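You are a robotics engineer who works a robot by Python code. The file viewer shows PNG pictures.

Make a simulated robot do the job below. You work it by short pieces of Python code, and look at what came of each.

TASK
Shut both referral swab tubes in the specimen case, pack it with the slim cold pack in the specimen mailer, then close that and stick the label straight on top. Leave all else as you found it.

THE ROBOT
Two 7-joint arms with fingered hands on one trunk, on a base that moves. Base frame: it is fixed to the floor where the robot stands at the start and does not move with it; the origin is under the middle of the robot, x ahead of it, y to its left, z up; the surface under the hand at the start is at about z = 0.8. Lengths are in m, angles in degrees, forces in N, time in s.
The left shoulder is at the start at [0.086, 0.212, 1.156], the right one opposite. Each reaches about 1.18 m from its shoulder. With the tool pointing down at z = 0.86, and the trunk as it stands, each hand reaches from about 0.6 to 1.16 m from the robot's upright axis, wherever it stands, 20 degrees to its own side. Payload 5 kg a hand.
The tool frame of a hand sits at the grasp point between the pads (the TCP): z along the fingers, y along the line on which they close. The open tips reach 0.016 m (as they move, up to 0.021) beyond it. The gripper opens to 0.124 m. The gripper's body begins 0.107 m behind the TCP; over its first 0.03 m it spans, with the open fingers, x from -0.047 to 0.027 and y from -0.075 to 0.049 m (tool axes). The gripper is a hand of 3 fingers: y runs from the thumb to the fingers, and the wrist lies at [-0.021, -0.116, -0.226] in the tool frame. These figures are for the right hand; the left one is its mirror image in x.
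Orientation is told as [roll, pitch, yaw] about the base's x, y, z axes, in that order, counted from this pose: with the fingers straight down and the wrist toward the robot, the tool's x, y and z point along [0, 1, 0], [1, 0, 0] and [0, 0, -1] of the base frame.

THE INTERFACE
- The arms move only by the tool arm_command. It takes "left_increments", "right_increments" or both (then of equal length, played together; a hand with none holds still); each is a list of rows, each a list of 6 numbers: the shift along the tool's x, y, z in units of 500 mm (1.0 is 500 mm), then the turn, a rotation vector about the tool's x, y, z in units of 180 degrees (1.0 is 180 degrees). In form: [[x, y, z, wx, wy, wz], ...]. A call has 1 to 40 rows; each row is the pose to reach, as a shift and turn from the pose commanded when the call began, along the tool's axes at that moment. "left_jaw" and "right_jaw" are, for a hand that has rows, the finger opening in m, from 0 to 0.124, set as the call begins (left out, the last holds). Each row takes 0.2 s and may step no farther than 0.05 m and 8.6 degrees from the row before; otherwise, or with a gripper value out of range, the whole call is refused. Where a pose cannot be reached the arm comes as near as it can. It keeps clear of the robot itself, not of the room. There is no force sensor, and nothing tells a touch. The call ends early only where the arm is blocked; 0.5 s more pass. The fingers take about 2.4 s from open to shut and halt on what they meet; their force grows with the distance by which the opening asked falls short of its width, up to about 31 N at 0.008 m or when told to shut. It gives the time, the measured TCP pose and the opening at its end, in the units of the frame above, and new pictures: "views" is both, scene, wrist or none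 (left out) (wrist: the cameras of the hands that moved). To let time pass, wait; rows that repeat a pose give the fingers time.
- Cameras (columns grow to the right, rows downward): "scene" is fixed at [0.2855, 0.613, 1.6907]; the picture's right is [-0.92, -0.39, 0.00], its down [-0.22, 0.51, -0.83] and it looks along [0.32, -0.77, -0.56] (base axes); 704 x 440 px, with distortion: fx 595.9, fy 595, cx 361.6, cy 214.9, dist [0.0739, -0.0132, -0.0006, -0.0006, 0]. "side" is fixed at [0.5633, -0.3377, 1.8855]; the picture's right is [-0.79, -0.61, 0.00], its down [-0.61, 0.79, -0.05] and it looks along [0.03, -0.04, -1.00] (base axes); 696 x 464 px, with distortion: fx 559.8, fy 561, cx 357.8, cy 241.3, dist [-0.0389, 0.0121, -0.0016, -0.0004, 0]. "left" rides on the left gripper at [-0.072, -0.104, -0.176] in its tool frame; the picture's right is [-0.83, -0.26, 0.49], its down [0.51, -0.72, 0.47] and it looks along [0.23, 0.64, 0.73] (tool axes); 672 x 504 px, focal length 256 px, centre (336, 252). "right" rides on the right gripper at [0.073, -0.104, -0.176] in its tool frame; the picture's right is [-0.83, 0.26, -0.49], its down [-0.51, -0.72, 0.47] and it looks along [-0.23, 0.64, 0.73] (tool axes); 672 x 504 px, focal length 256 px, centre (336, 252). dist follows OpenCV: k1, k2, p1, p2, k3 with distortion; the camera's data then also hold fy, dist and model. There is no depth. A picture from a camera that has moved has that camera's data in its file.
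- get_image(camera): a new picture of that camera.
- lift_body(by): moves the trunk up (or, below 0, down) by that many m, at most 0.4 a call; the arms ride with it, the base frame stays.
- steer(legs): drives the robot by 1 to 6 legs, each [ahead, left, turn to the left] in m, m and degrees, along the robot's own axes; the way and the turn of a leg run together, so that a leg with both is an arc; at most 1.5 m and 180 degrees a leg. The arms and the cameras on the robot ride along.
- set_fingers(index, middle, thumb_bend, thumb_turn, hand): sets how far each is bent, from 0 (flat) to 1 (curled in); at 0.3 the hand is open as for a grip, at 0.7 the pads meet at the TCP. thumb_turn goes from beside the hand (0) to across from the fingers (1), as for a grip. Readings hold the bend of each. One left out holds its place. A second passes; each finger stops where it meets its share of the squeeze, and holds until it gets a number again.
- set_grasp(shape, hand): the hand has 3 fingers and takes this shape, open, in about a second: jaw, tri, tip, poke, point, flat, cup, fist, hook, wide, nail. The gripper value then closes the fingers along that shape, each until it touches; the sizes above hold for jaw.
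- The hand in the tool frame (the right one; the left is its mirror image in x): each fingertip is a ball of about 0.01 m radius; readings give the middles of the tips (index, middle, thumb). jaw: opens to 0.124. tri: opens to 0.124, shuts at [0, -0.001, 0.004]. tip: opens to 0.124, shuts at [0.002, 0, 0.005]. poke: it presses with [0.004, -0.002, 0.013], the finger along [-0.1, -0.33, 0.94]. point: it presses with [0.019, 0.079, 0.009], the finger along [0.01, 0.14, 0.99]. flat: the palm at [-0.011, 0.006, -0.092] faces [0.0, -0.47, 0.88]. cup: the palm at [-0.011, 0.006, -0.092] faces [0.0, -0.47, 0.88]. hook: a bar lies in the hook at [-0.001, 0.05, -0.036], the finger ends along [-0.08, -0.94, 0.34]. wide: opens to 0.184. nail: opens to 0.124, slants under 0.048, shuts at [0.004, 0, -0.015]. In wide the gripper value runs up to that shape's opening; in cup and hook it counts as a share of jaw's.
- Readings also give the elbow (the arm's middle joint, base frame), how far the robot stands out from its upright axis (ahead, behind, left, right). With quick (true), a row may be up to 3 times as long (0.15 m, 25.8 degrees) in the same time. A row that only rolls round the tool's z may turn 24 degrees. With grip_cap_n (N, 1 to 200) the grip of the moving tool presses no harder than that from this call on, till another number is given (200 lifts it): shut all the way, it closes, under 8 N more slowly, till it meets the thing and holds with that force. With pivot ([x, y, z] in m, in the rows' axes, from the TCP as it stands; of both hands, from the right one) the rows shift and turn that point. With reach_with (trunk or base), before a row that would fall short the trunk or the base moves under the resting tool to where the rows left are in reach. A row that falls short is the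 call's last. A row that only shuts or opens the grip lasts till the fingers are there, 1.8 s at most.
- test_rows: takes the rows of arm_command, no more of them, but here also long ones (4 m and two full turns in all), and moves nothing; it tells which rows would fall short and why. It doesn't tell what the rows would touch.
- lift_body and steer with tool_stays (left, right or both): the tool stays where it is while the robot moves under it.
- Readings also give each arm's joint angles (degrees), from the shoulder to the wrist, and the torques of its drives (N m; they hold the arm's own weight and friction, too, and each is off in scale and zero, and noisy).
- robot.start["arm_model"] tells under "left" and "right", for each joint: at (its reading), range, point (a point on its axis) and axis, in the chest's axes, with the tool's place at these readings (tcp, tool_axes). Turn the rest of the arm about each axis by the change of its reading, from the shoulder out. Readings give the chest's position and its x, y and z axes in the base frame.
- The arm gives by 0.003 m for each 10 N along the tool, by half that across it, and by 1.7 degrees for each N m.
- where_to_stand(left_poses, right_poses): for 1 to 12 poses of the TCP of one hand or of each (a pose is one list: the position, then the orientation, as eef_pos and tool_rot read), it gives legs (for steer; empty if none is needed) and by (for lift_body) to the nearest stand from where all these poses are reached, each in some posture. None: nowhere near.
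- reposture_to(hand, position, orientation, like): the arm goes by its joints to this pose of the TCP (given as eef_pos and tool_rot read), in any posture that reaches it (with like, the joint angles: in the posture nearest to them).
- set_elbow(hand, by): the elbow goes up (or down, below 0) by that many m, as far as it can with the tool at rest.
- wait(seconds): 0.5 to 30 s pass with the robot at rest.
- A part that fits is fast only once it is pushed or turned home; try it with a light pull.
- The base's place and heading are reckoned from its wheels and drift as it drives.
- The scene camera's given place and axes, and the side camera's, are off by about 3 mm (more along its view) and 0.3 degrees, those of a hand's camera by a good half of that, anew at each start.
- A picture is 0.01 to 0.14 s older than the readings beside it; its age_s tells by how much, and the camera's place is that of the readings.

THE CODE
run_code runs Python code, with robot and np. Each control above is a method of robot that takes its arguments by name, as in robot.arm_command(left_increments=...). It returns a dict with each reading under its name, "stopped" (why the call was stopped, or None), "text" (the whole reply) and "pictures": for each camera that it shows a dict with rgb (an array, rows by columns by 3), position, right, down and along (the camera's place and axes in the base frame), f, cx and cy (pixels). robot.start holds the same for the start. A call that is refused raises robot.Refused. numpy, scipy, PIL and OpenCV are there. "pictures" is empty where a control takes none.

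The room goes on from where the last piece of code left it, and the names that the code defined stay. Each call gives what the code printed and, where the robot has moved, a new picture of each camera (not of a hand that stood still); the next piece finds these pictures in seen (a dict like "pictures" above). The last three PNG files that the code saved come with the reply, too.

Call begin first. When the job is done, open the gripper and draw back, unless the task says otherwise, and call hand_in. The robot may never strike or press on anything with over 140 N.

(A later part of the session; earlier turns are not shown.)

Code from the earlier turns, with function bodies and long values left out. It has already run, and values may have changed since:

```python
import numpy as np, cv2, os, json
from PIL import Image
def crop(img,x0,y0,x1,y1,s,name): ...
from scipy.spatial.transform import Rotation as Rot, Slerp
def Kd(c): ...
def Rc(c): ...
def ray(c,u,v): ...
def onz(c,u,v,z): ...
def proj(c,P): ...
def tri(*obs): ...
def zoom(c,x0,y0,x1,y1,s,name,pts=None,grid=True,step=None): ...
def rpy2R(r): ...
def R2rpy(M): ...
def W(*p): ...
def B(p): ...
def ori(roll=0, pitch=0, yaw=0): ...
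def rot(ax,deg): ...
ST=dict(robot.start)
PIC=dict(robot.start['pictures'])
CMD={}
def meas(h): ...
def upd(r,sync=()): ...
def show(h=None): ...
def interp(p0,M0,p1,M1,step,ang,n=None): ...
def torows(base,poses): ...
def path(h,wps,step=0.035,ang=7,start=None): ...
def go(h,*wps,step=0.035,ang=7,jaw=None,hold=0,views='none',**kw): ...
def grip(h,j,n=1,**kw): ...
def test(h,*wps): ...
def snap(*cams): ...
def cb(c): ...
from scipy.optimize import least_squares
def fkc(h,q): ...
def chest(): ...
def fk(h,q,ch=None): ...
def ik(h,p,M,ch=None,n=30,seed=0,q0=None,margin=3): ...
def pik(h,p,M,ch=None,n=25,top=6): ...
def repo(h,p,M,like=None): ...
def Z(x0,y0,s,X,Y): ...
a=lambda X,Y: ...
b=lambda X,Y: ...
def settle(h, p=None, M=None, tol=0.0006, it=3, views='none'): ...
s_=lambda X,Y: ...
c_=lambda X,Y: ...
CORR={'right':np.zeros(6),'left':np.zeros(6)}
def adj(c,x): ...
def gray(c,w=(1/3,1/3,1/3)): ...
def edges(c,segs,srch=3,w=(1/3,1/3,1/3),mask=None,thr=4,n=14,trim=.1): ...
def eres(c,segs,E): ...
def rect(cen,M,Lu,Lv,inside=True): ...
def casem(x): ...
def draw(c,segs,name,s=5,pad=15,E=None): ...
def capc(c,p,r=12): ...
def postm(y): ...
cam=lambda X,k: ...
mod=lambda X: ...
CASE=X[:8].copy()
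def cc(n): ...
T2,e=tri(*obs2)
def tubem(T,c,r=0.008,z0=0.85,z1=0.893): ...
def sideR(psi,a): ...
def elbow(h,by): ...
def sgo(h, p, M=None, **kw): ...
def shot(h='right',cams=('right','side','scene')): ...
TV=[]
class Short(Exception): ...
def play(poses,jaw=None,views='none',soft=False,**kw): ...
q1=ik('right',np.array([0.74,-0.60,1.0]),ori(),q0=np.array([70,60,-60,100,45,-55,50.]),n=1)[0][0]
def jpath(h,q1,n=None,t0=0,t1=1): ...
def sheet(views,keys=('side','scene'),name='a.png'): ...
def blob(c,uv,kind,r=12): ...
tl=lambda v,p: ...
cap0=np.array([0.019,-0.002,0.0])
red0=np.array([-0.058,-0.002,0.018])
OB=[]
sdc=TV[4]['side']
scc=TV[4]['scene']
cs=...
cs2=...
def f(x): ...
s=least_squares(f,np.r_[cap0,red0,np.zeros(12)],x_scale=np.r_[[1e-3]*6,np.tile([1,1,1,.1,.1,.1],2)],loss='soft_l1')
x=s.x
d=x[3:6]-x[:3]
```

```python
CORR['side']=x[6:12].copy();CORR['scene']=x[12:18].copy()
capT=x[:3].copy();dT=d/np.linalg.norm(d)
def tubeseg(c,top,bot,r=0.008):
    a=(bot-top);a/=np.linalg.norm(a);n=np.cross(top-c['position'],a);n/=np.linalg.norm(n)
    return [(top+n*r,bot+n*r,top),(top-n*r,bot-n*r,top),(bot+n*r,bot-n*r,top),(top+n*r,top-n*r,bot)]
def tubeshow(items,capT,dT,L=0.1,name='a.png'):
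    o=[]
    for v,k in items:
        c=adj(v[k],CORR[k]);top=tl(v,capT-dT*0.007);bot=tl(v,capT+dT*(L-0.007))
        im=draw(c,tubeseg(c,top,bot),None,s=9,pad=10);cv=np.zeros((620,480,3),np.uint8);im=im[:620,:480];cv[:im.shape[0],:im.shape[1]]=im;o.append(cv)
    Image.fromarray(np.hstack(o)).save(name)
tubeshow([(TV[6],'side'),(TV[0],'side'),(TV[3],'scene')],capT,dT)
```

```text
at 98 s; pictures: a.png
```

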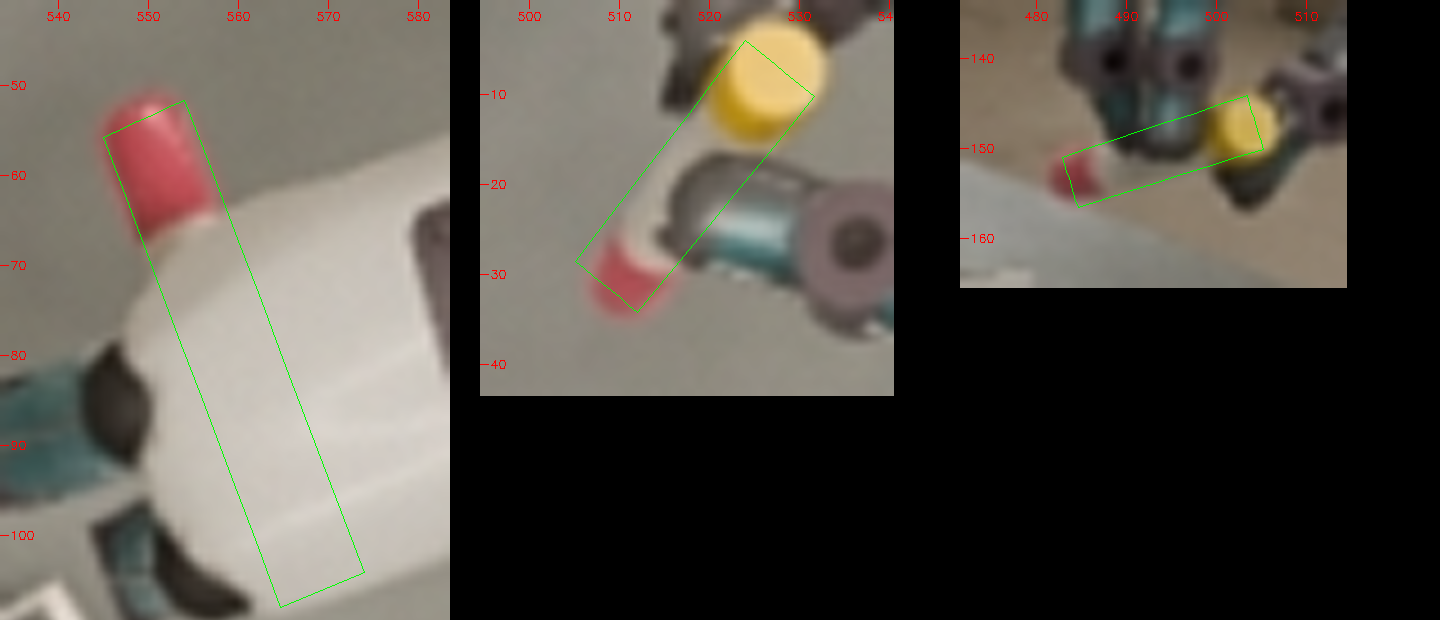

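```python
def align(a,b):
    v=np.cross(a,b);return rot(v,np.degrees(np.arctan2(np.linalg.norm(v),a@b))) if np.linalg.norm(v)>1e-9 else np.eye(3)
def tube_pose(capT,dT,slot,theta=15,s=0.004,L=0.101,ztip=0.8272):
    Mc=rot('z',CASE[3]);th=np.radians(theta)
    dW=Mc@np.array([0,-np.cos(th),-np.sin(th)])
    M=ori(0,0,CASE[3]);M=align(M@dT,dW)@M
    botT=capT+dT*(L-0.007)
    bot=CASE[:3]+Mc@np.array([slot*0.0108,-0.053+s-0.008*np.sin(th),0])
    p=bot-M@botT
    low=min((M@np.array(t))[2] for t in [[0.008,0.013,0.0055],[-0.016,0.014,0.004],[0,-0.017,0.004]])-0.01
    p[2]=ztip-low
    print('pose',p,R2rpy(M).round(1),'bottom',p+M@botT,'cap',p+M@capT)
    return p,M
pP,MP=tube_pose(capT,dT,+1)
go('right',([0.71,-0.55,0.93],MP),ang=6)
sgo('right',pP+[0,0,0.022],MP,step=0.02)
v=shot()
def chk(v,name='a.png'):
    o=[]
    for k,s_ in(('right',4),('side',9),('scene',9)):
        c=adj(v[k],CORR[k]);top=tl(v,capT-dT*0.007);bot=tl(v,capT+dT*0.094)
        im=draw(c,tubeseg(c,top,bot)+casem(CASE)[4:],None,s=s_,pad=8)[:620,:640];cv=np.zeros((620,im.shape[1],3),np.uint8);cv[:im.shape[0]]=im;o.append(cv)
    Image.fromarray(np.hstack(o)).save(name)
chk(v)
```

```text
pose [ 0.7222 -0.4893  0.8429] [-1.1  0.3 -2.5] bottom [ 0.7193 -0.5606  0.821 ] cap [ 0.7213 -0.4699  0.8453]
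right at [ 0.7214 -0.4894  0.8653] off [-0.8 -0.1  0.4] deg 0.3 elb [ 0.33 -0.82  1.23] q [104.2, 59.2, -101.9, 111.3, 41.0, -58.0, 72.5]
at 106 s; pictures: scene, right, side, a.png
```

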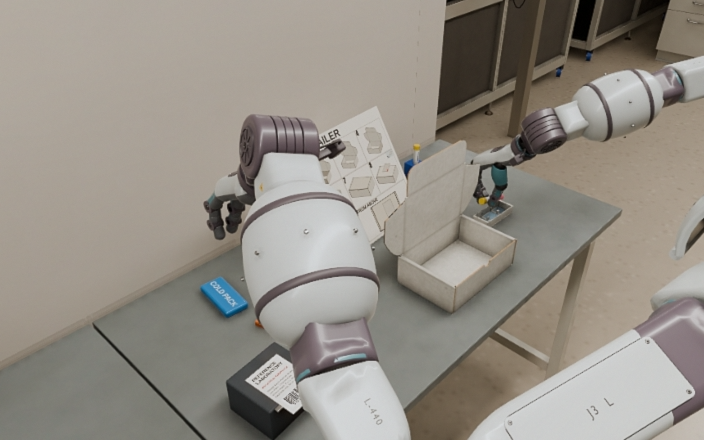

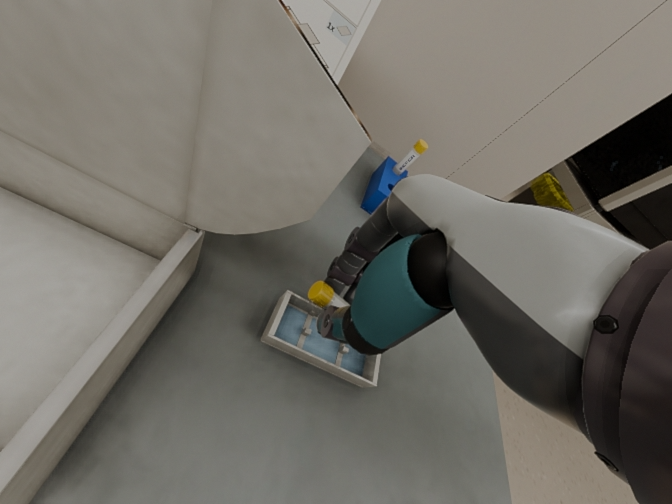

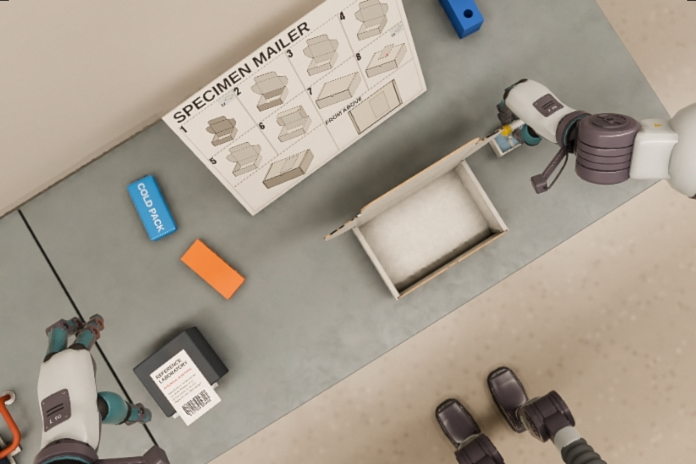

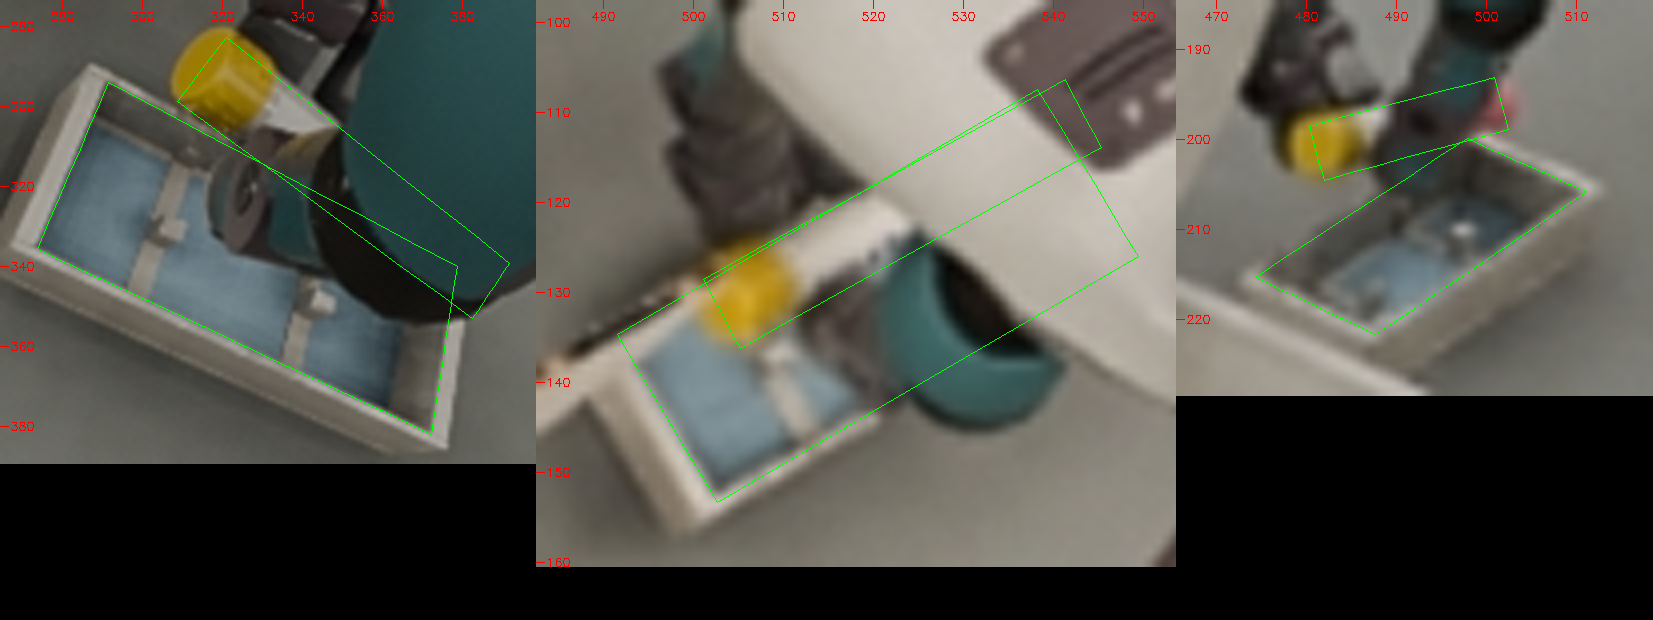

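```python
off=CMD['right'][0]-meas('right')[0]
go('right',(pP+off+[-0.001,0.002,0.006],None),step=0.005,hold=1)
sgo('right',pP+[-0.0005,0,0],MP,step=0.003)
v=shot();chk(v)
```

```text
right at [ 0.7211 -0.4885  0.8419] off [-0.7  0.7 -1. ] deg 0.5 elb [ 0.34 -0.82  1.22] q [103.2, 58.5, -103.4, 110.7, 38.2, -57.0, 74.6]
at 112 s; pictures: scene, right, side, a.png
```

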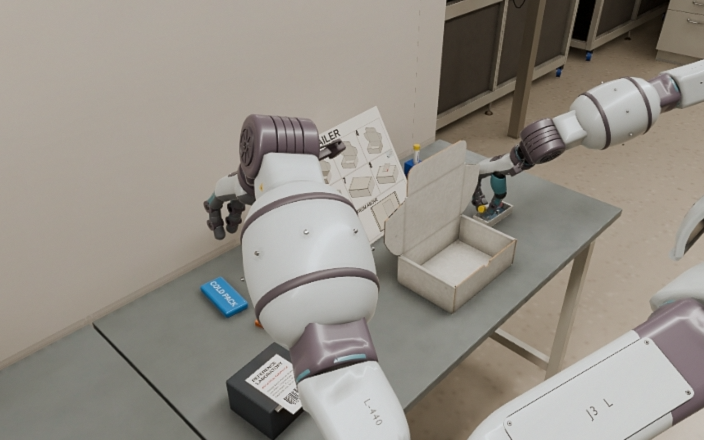

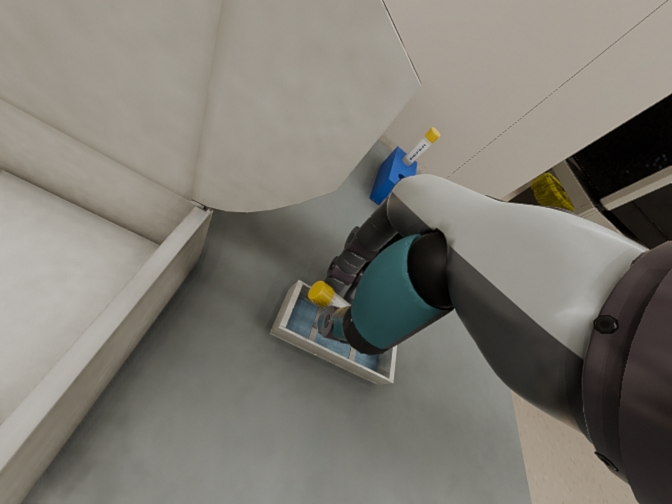

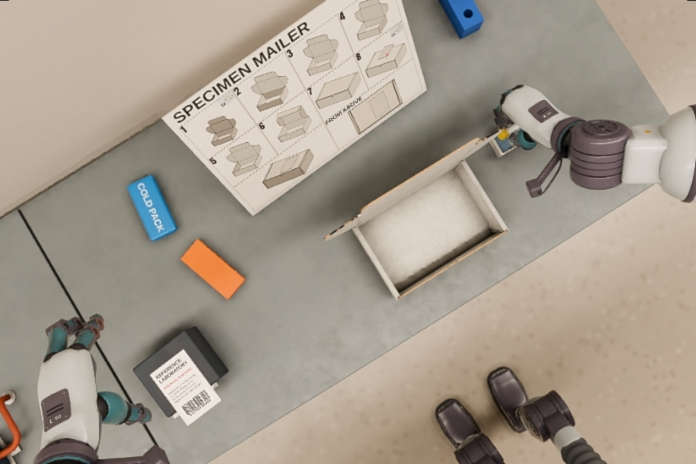

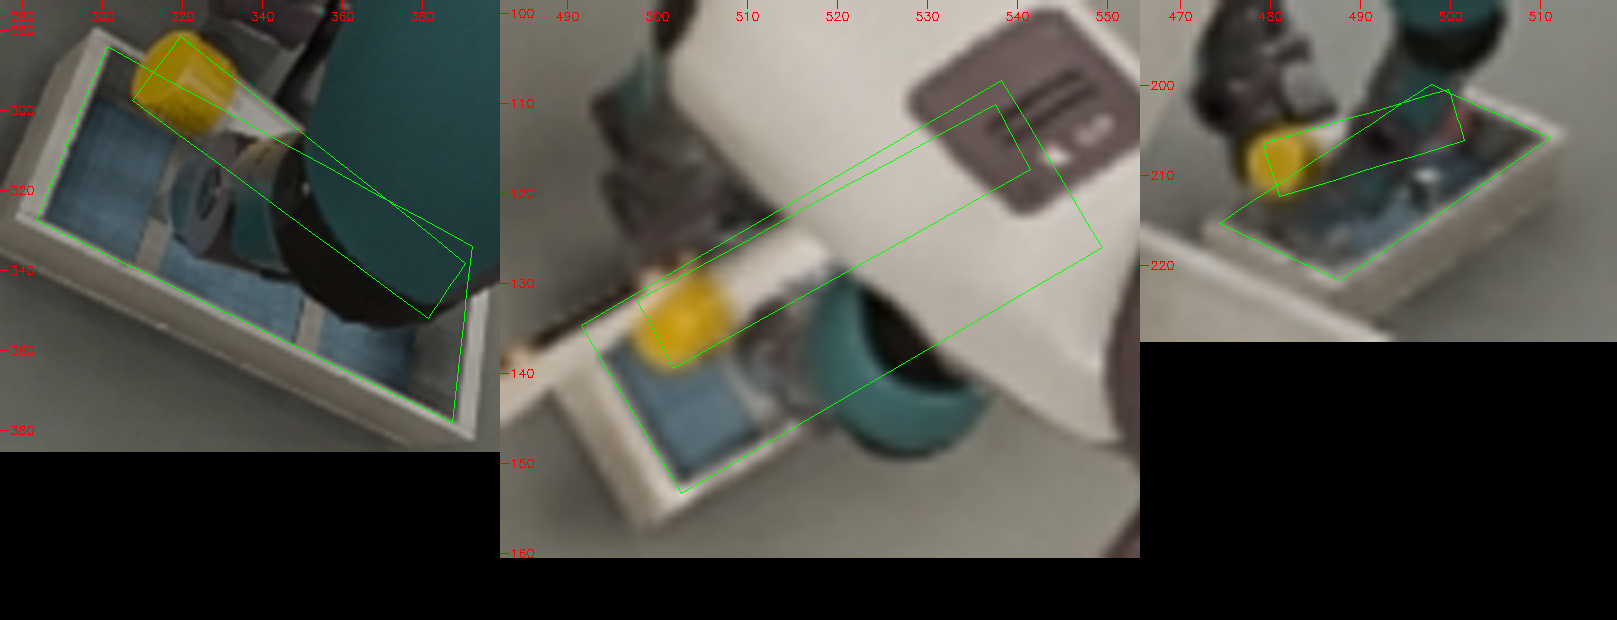

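```python
go('right',(CMD['right'][0]+[0,-0.001,0.0005],None),hold=2)
grip('right',0.03,n=3)
go('right',(CMD['right'][0]+[0,0,0.03],None),step=0.01)
go('right',([0.74,-0.60,0.90],ori(10,5,10)),step=0.03)
v=shot();c=adj(v['right'],CORR['right']);draw(c,casem(CASE)[:4],'a.png',s=7);
```

```text
at 118 s; pictures: scene, right, side, a.png
```

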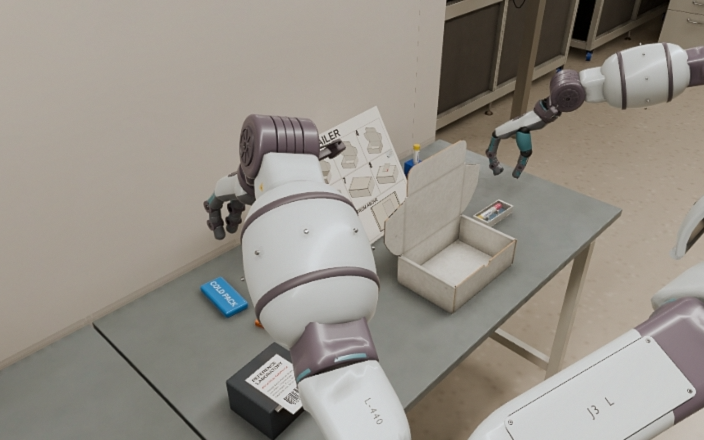

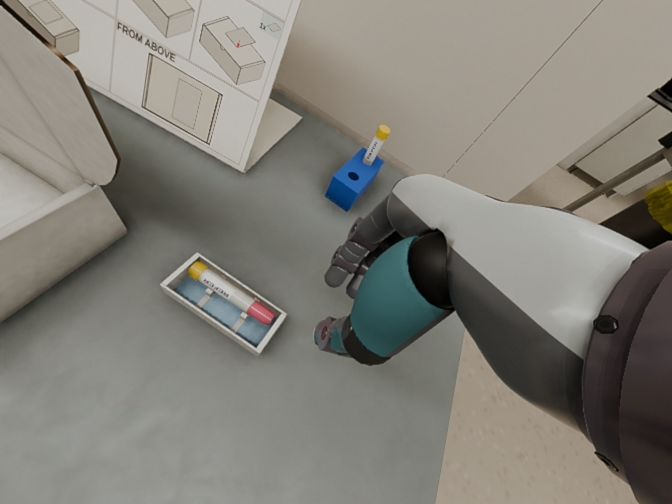

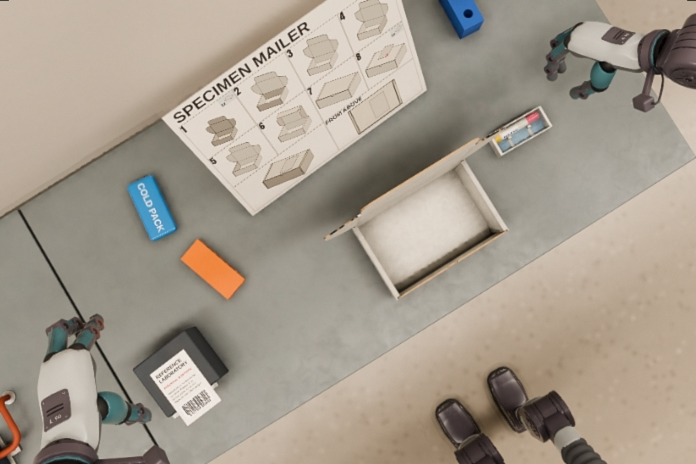

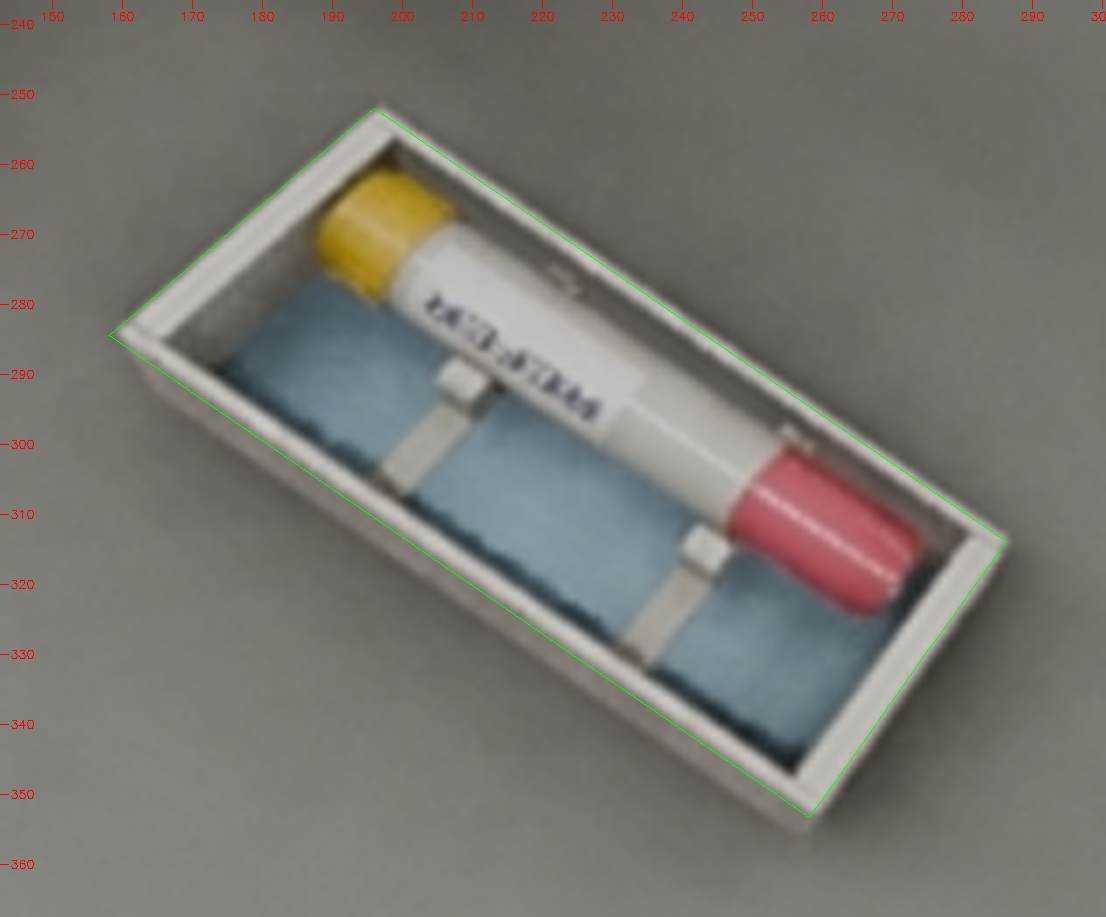

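```python
MS=sideR(48,13);eS=np.array([np.cos(np.radians(48)),np.sin(np.radians(48)),0])
G2=np.array([T2[0],T2[1],0.879])-MS[:,2]*0.004+MS[:,1]*0.0005
pre=G2-eS*0.04
go('right',([0.82,-0.6,1.0],ori(10,-10,0)),jaw=0.04);show('right')
go('right',([0.90,-0.58,1.02],ori(30,-15,-15)));show('right')
go('right',(pre+[0,0,0.12],MS),hold=1);show('right')
```

```text
right p [ 0.8199 -0.5996  1.0013] rpy [10.3 -9.9  0.2] err [-0.1  0.4  1.3] open 0.036 q [111.7, 67.6, -97.6, 99.0, 62.8, -37.7, 48.1] elb [ 0.28 -0.86  1.27]
right p [ 0.9022 -0.5813  1.0163] rpy [ 29.9 -15.  -14.9] err [ 2.2 -1.3 -3.7] open 0.036 q [105.5, 62.8, -92.3, 90.4, 54.7, -25.7, 71.1] elb [ 0.31 -0.84  1.24]
right p [ 0.9714 -0.572   0.9976] rpy [ 77.1   0.2 -41.8] err [-1.2 -0.8 -2.3] open 0.036 q [65.8, 48.8, -44.8, 79.6, 21.4, -13.0, 122.1] elb [ 0.31 -0.78  1.05]
at 123 s; pictures: scene, right, side
```

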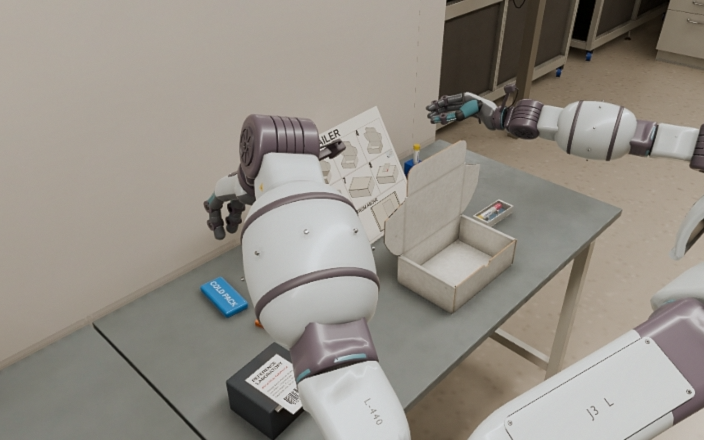

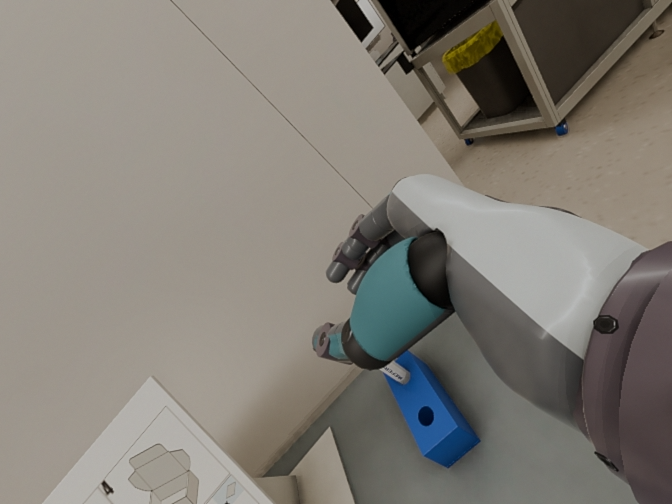

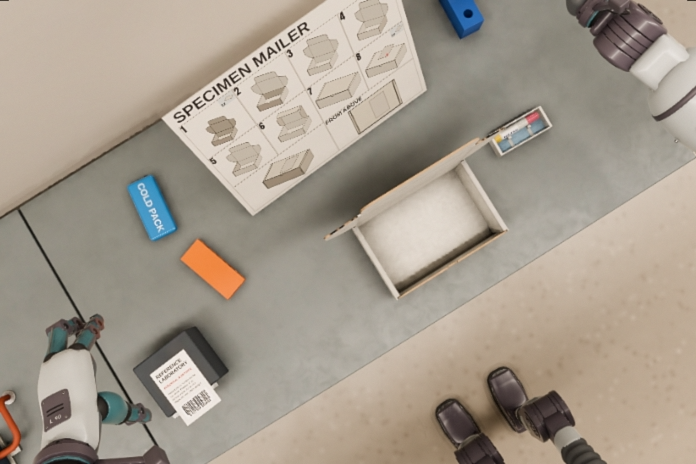

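```python
go('right',(pre+[0,0,0.05],MS),step=0.025);show('right')
assert B(ST['right_elbow'])[2]>0.97
sgo('right',pre,MS,step=0.015)
snap('right');c=cc('right');draw(c,tubem(T2,c),'a.png',s=5,pad=50);
sgo('right',G2,MS,step=0.012)
snap('right');c=cc('right');draw(c,tubem(T2,c),'b.png',s=5,pad=50);
```

```text
right p [ 0.9716 -0.5706  0.927 ] rpy [ 77.2   0.2 -41.8] err [-1.   0.6 -2.9] open 0.036 q [61.2, 44.3, -41.5, 73.9, 18.4, -7.8, 119.7] elb [ 0.31 -0.75  1.01]
right at [ 0.9728 -0.5715  0.8794] off [ 0.3 -0.3 -0.5] deg 0.46 elb [ 0.31 -0.73  0.99] q [59.1, 40.9, -39.7, 68.4, 17.1, -3.2, 117.1]
right at [ 1.0003 -0.542   0.8792] off [ 0.9 -0.6 -0.7] deg 0.35 elb [ 0.33 -0.7   0.99] q [62.1, 37.1, -41.0, 64.7, 17.3, -4.0, 115.9]
at 133 s; pictures: scene, right, side, a.png, b.png
```

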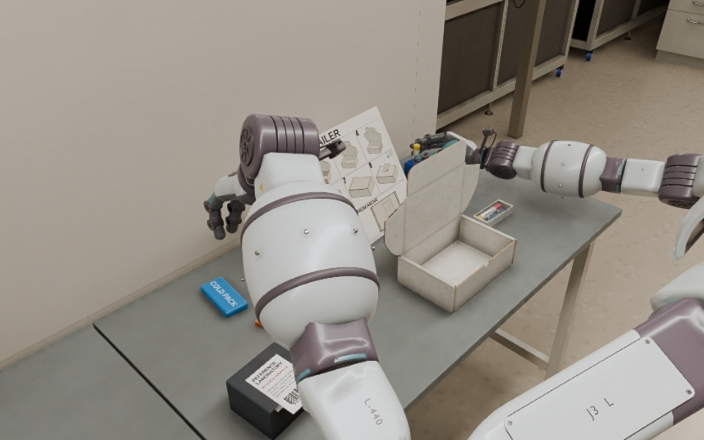

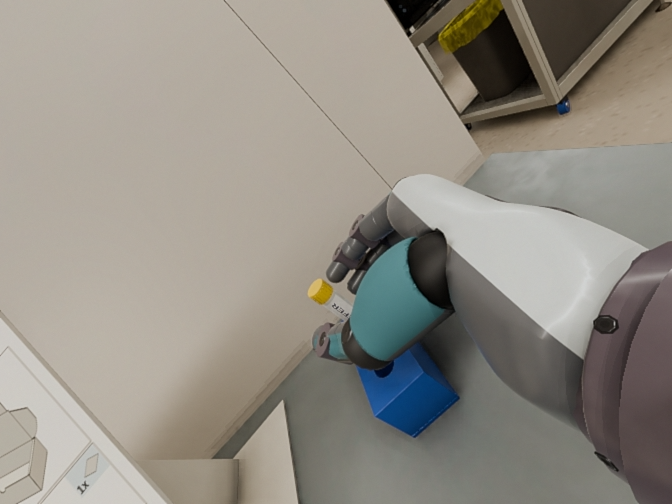

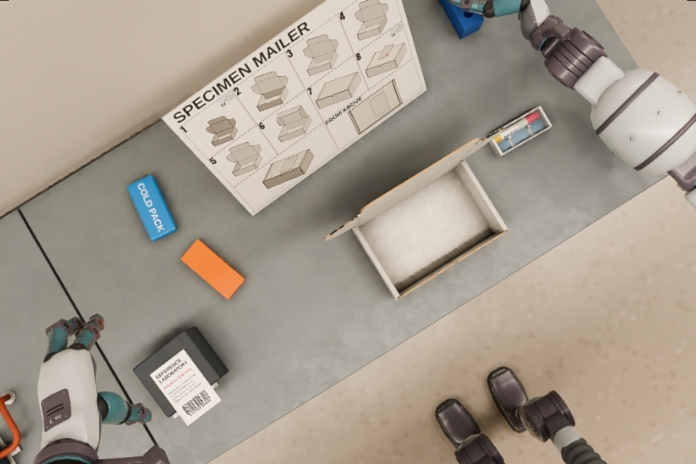

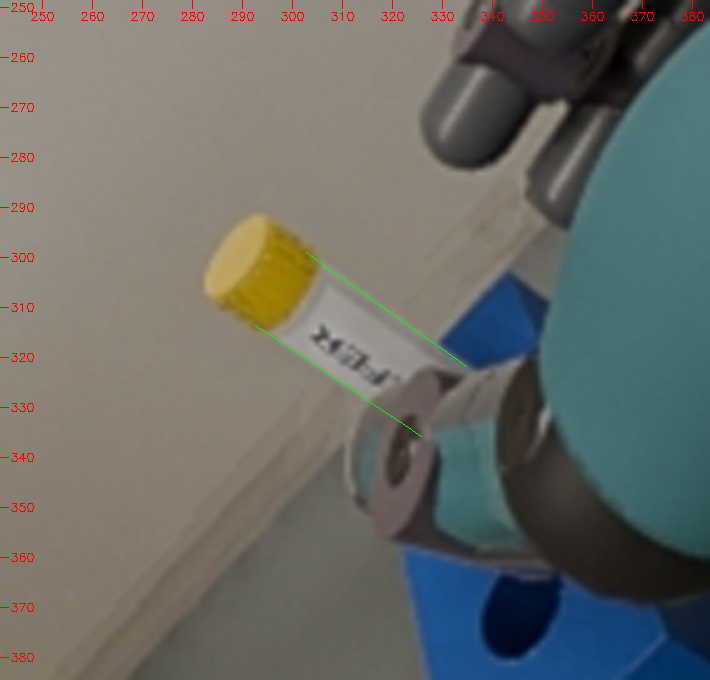

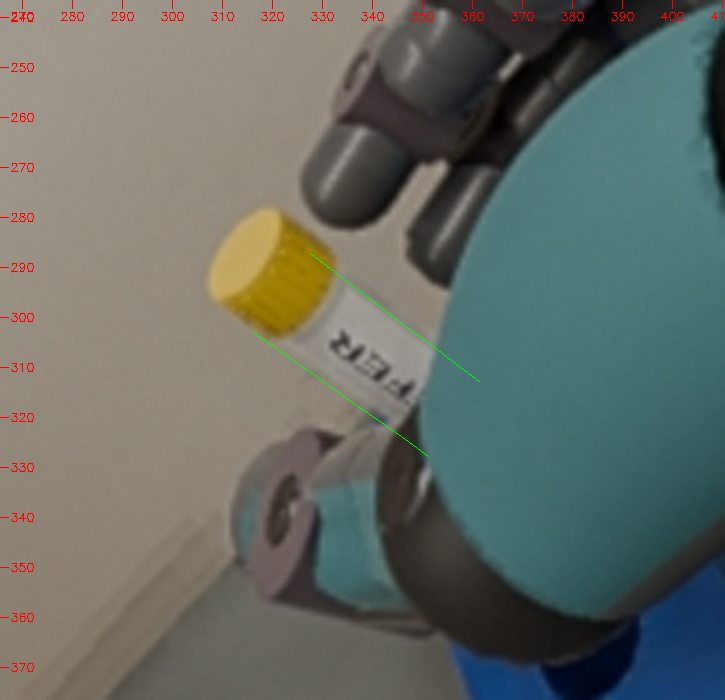

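```python
grip('right',0.0,n=3,grip_cap_n=10);show('right');print(ST['right_fingertips'])
p=CMD['right'][0].copy()
go('right',(p+[0,0,0.055],None),step=0.006)
go('right',(p+[0,0,0.13],None),step=0.02,hold=1)
TW=[shot()]
zoom(PIC['right'],290,250,400,360,6,'b.png')
for p_,M_ in [([0.90,-0.53,1.02],ori(70,0,-42)),([0.90,-0.58,1.02],ori(30,-15,-15)),([0.80,-0.6,0.98],ori(10,-10,0))]:
    go('right',(p_,M_),ang=5);show('right');TW.append(shot())
sheet(TW)
```

```text
right p [ 1.0004 -0.5421  0.8796] rpy [ 77.3   0.2 -41.8] err [ 0.7 -1.  -1.5] open 0.0092 q [62.2, 37.1, -41.0, 64.7, 17.3, -3.9, 115.9] elb [ 0.33 -0.7   0.99]
[[0.0087, 0.0129, 0.0049], [-0.0159, 0.0152, 0.0055], [0.0003, -0.017, 0.0044]]
right p [ 0.8988 -0.5317  1.0209] rpy [ 70.2   0.3 -41.9] err [-1.2 -1.7  0.9] open 0.0092 q [61.5, 54.8, -42.5, 97.4, 19.1, -28.4, 124.3] elb [ 0.27 -0.81  1.07]
right p [ 0.8994 -0.5808  1.0177] rpy [ 30.3 -14.9 -14.9] err [-0.6 -0.8 -2.3] open 0.0092 q [92.6, 62.3, -74.5, 90.6, 55.7, -30.9, 63.6] elb [ 0.3  -0.84  1.2 ]
right p [ 0.7999 -0.6002  0.9759] rpy [10.1 -9.9 -0.2] err [-0.1 -0.2 -4.1] open 0.0084 q [95.3, 69.4, -80.0, 102.0, 57.3, -41.4, 47.8] elb [ 0.26 -0.87  1.22]
at 148 s; pictures: scene, right, side, b.png, a.png
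```

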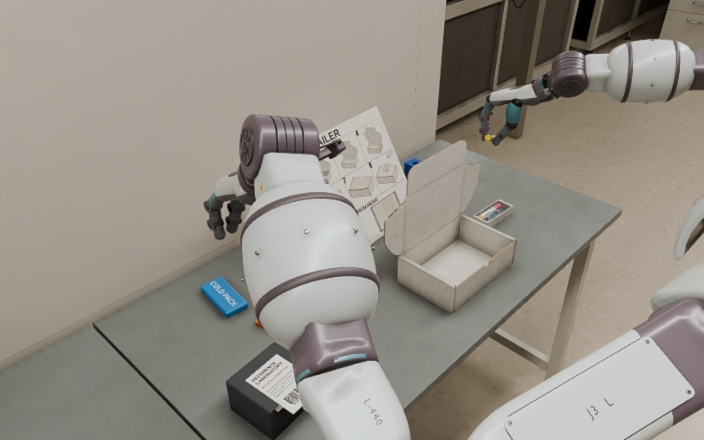

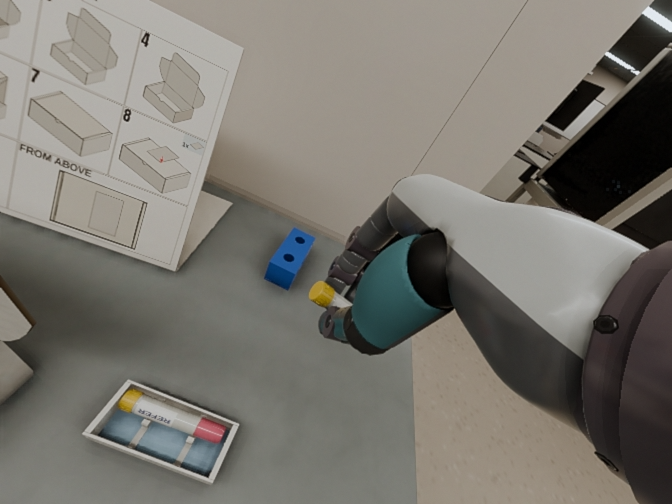

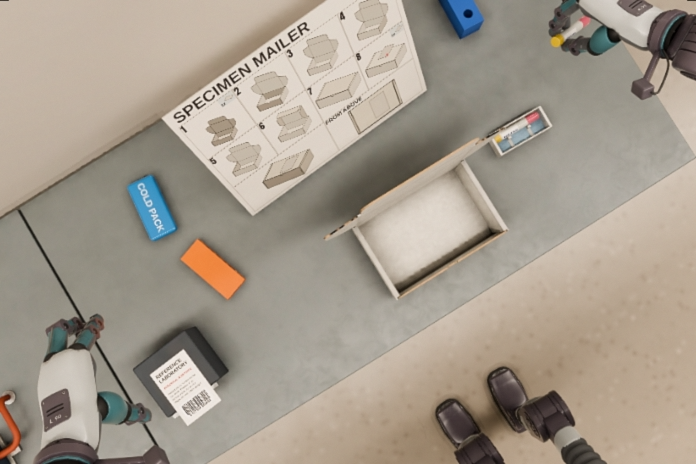

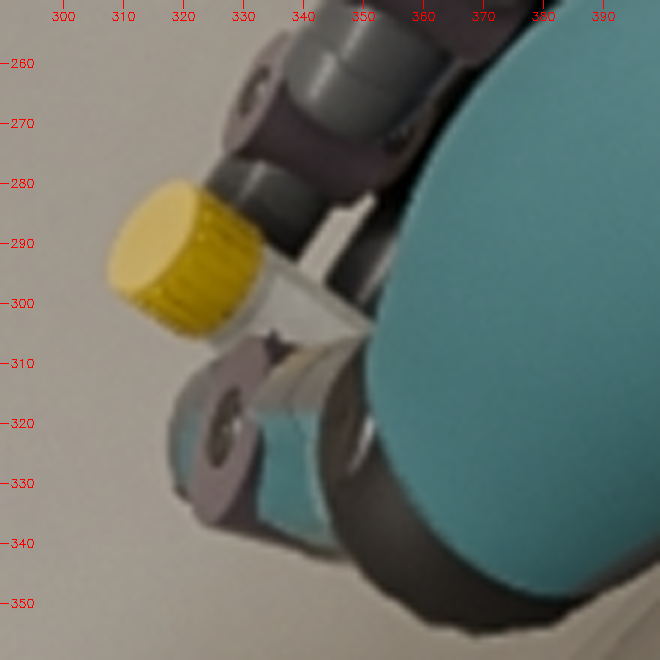

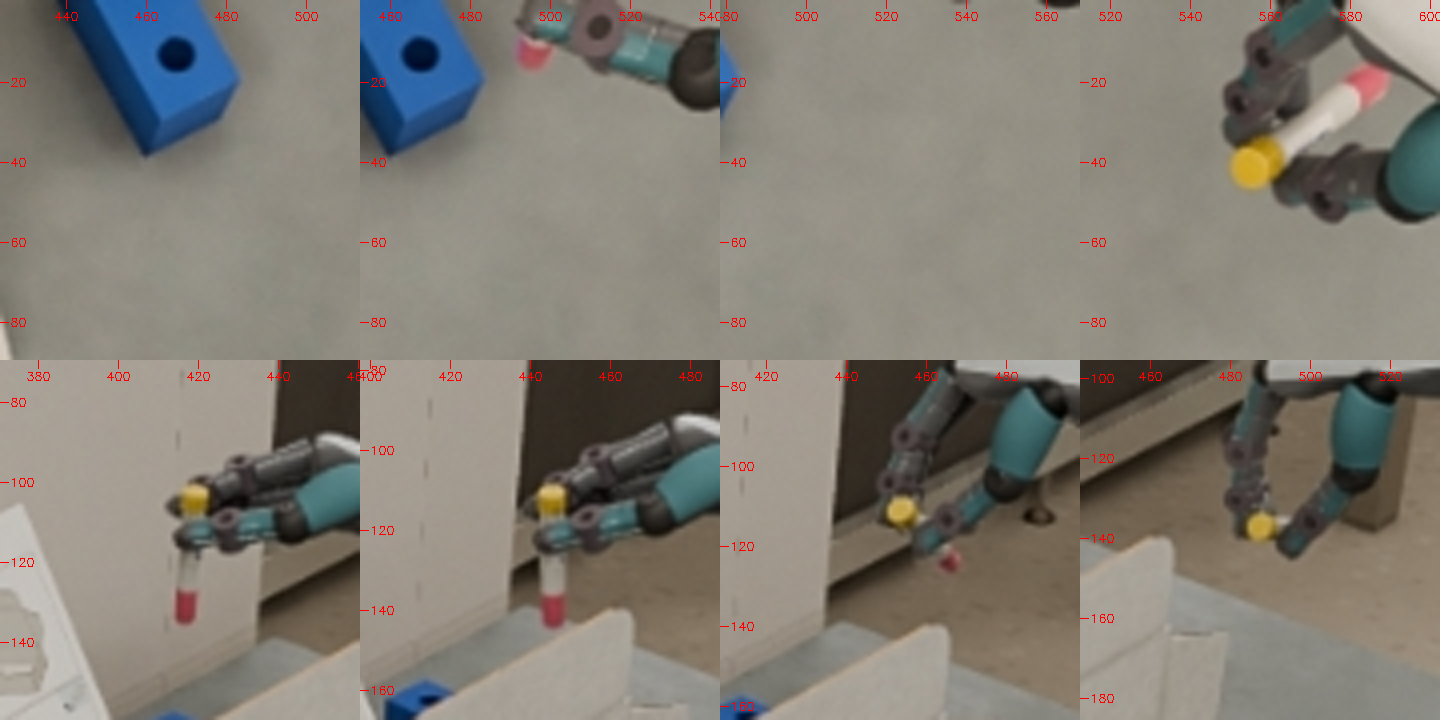

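```python
OB2=[]
for k,kind,ids in[('right','y',range(4)),('side','y',[3]),('scene','y',range(4)),('side','r',[3]),('scene','r',[0,1])]:
    for i in ids:
        v=TW[i];c=adj(v[k],CORR[k]);uv0=proj(c,tl(v,capT if kind=='y' else capT+dT*0.083))[0];b_=blob(c,uv0,kind,20 if k=='right' else 12);OB2.append((i,c,kind,b_[0],k))
def f(x):
    r=[]
    for i,c,kind,uv,k in OB2:r+=list((proj(c,tl(TW[i],x[:3] if kind=='y' else x[3:6]))[0]-uv)/(.5 if k!='right' else 1.5))
    return np.r_[r,(np.linalg.norm(x[3:]-x[:3])-0.083)/0.003]
s=least_squares(f,np.r_[capT,capT+dT*0.083],x_scale=1e-3,loss='soft_l1');x=s.x;print(x,s.fun.round(1))
capT=x[:3].copy();dT=(x[3:]-x[:3])/np.linalg.norm(x[3:]-x[:3]);print(dT,np.linalg.norm(x[3:]-x[:3]))
tubeshow([(TW[3],'side'),(TW[0],'scene'),(TW[2],'scene')],capT,dT,name='b.png')
pP,MP=tube_pose(capT,dT,-1)
go('right',([0.70,-0.55,0.93],MP),ang=6)
sgo('right',pP+[0,0,0.022],MP,step=0.02)
v=shot();chk(v)
```

```text
[ 0.0188 -0.0021 -0.0037 -0.0629  0.0026  0.0153] [ 0.5  1.1 -0.1  0.   1.2  0.3 -0.2 -0.2 -1.3  0.1 -0.   0.1  0.3 -0.6  0.4  0.4 -0.2 -0.5 -1.3  0.1  0.3  0.8  1.1  0.1  0.3]
[-0.9723  0.0562  0.2269] 0.08401786976252687
pose [ 0.7004 -0.4882  0.8426] [ 1.8  0.9 -4.4] bottom [ 0.6977 -0.5602  0.8227] cap [ 0.6997 -0.4694  0.847 ]
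right at [ 0.6987 -0.4886  0.8655] off [-1.7 -0.4  0.9] deg 0.64 elb [ 0.3  -0.84  1.18] q [90.1, 62.1, -85.2, 114.7, 39.6, -62.1, 70.6]
at 154 s; pictures: scene, right, side, b.png, a.png
```

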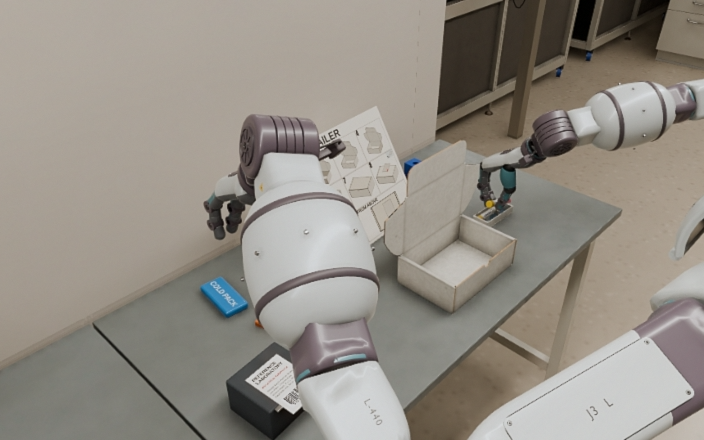

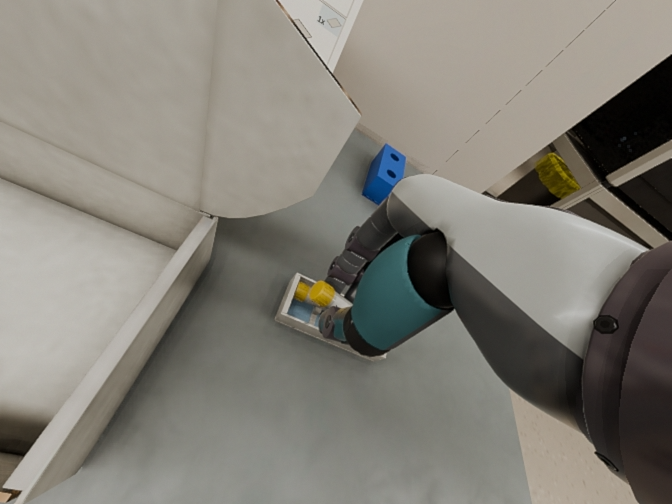

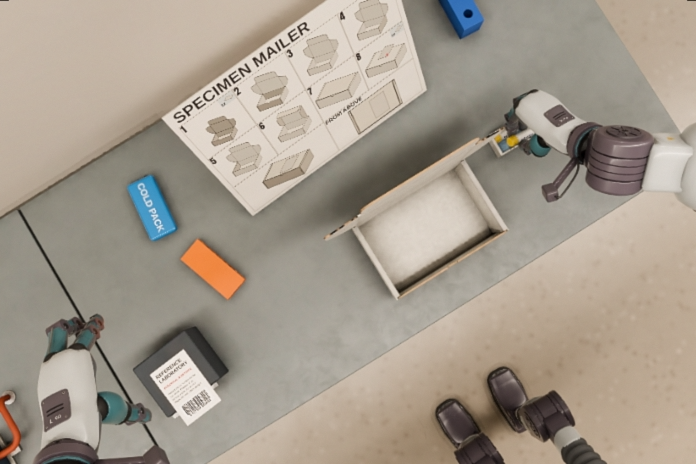

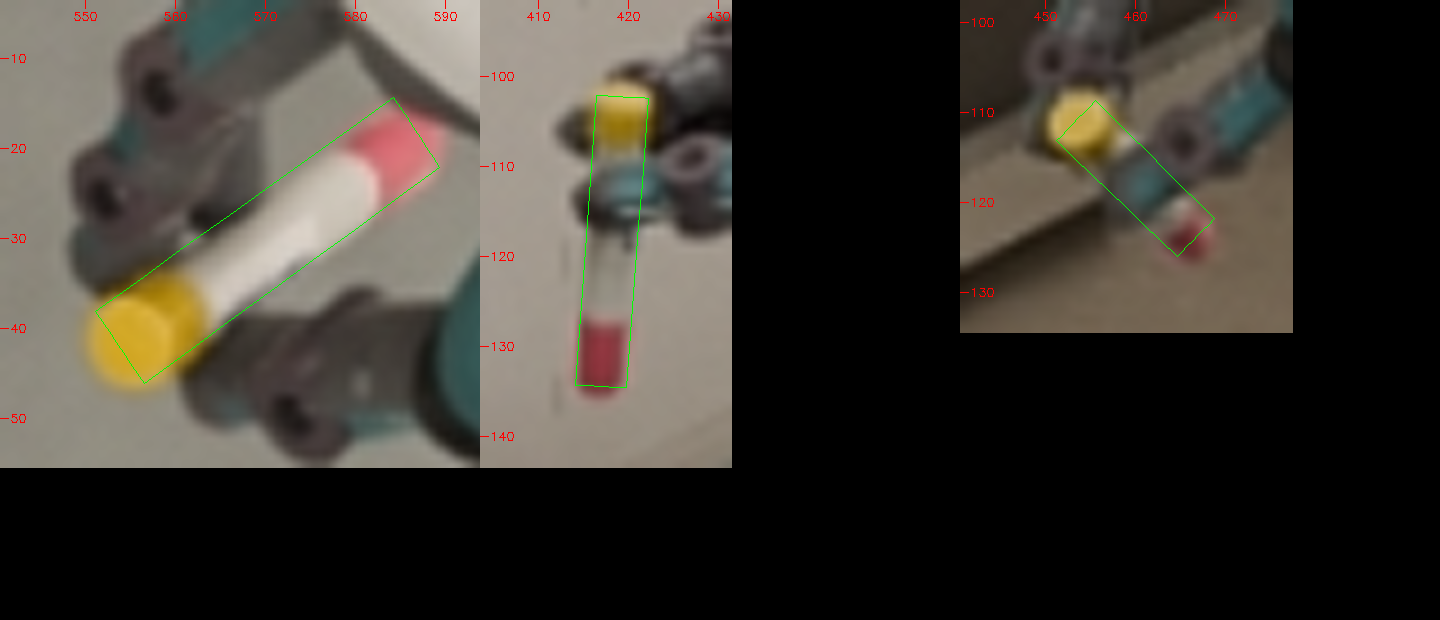

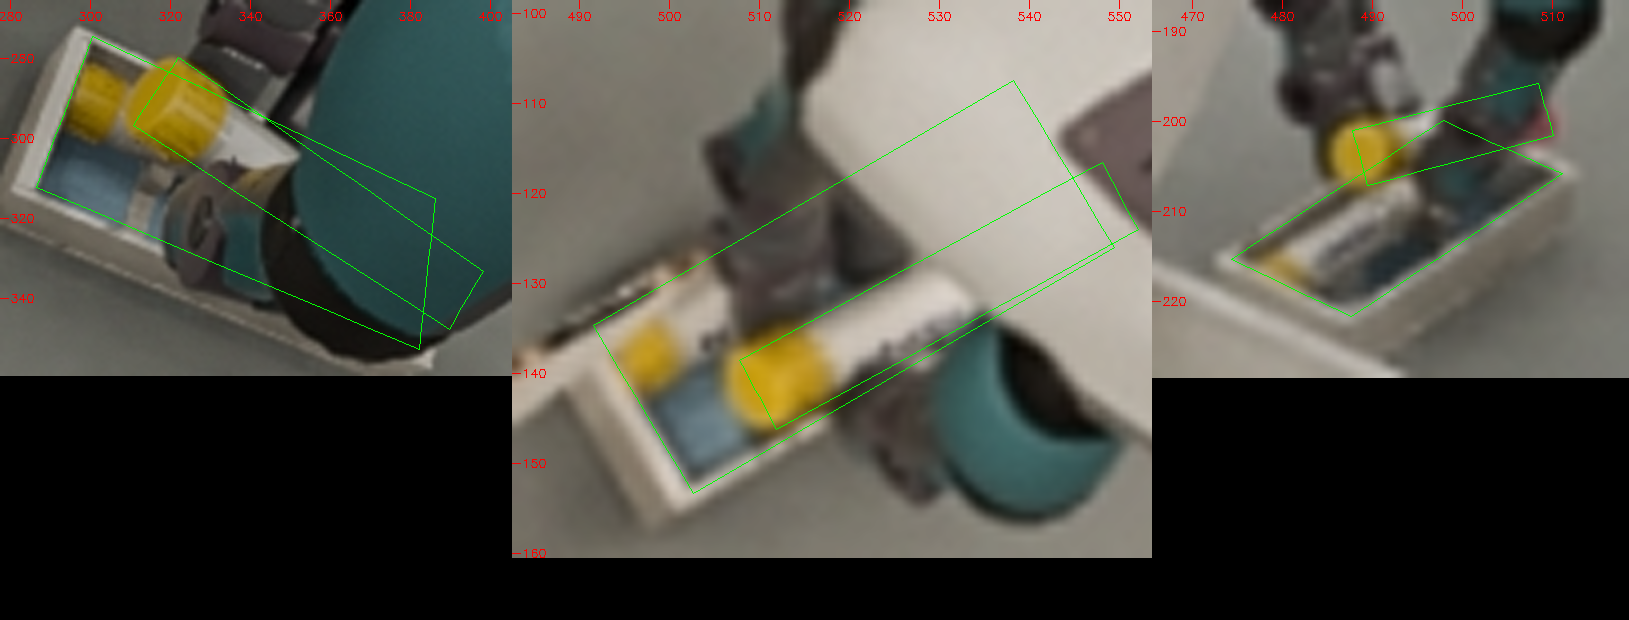

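```python
def settle(h,p=None,M=None,tol=0.0008,it=4,views='none',gain=0.6,verbose=False):
    p=CMD[h][0].copy() if p is None else np.array(p,float); M=CMD[h][1].copy() if M is None else M
    for k in range(it):
        pm,Mm=meas(h); dp=p-pm; rv=Rot.from_matrix(M@Mm.T).as_rotvec()
        if verbose: print('   ',(dp*1000).round(1),np.degrees(rv).round(2))
        if np.linalg.norm(dp)<tol and np.degrees(np.linalg.norm(rv))<0.3: break
        if np.linalg.norm(dp)>0.012: print('big error',dp);break
        play({h:[(CMD[h][0]+dp*gain,Rot.from_rotvec(rv*gain).as_matrix()@CMD[h][1])]*3})
show('right')
go('right',(pP+[0.0005,0.002,0.010],MP),step=0.005,hold=1)
upd(robot.wait(seconds=1));settle('right',pP+[0.0005,0.002,0.010],MP,verbose=True)
go('right',(CMD['right'][0]+[0,-0.002,-0.010],None),step=0.003,hold=2)
settle('right',pP+[0.0003,-0.0003,0],MP,verbose=True);print(meas('right')[0]-pP)
v=shot();chk(v)
```

```text
right p [ 0.6986 -0.4885  0.8653] rpy [ 2.3  0.8 -4.8] err [-1.3 -1.6 -1.1] open 0.0096 q [90.1, 62.1, -85.2, 114.7, 39.7, -62.1, 70.6] elb [ 0.3  -0.84  1.18]
    [1.5 2.7 1.2] [-0.36  0.01 -0.07]
    [-0.5 -0.6 -0.1] [-0.09 -0.31 -0.07]
    [ 1.  -0.9  2.1] [ 0.33 -0.04  0.02]
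    [-0.2  0.7 -2.6] [-0.03  0.39 -0.07]
    [ 2.  -1.4  1.4] [-0.07 -0.11  0.03]
    [-0.5  0.1 -1.5] [-0.07 -0.11  0.03]
    [-0.3 -1.5  1. ] [-0.07 -0.11  0.13]
    [-1.6 -1.  -0.2] [-0.07 -0.11  0.03]
[ 0.0007 -0.0003 -0.0002]
at 164 s; pictures: scene, right, side, a.png
```

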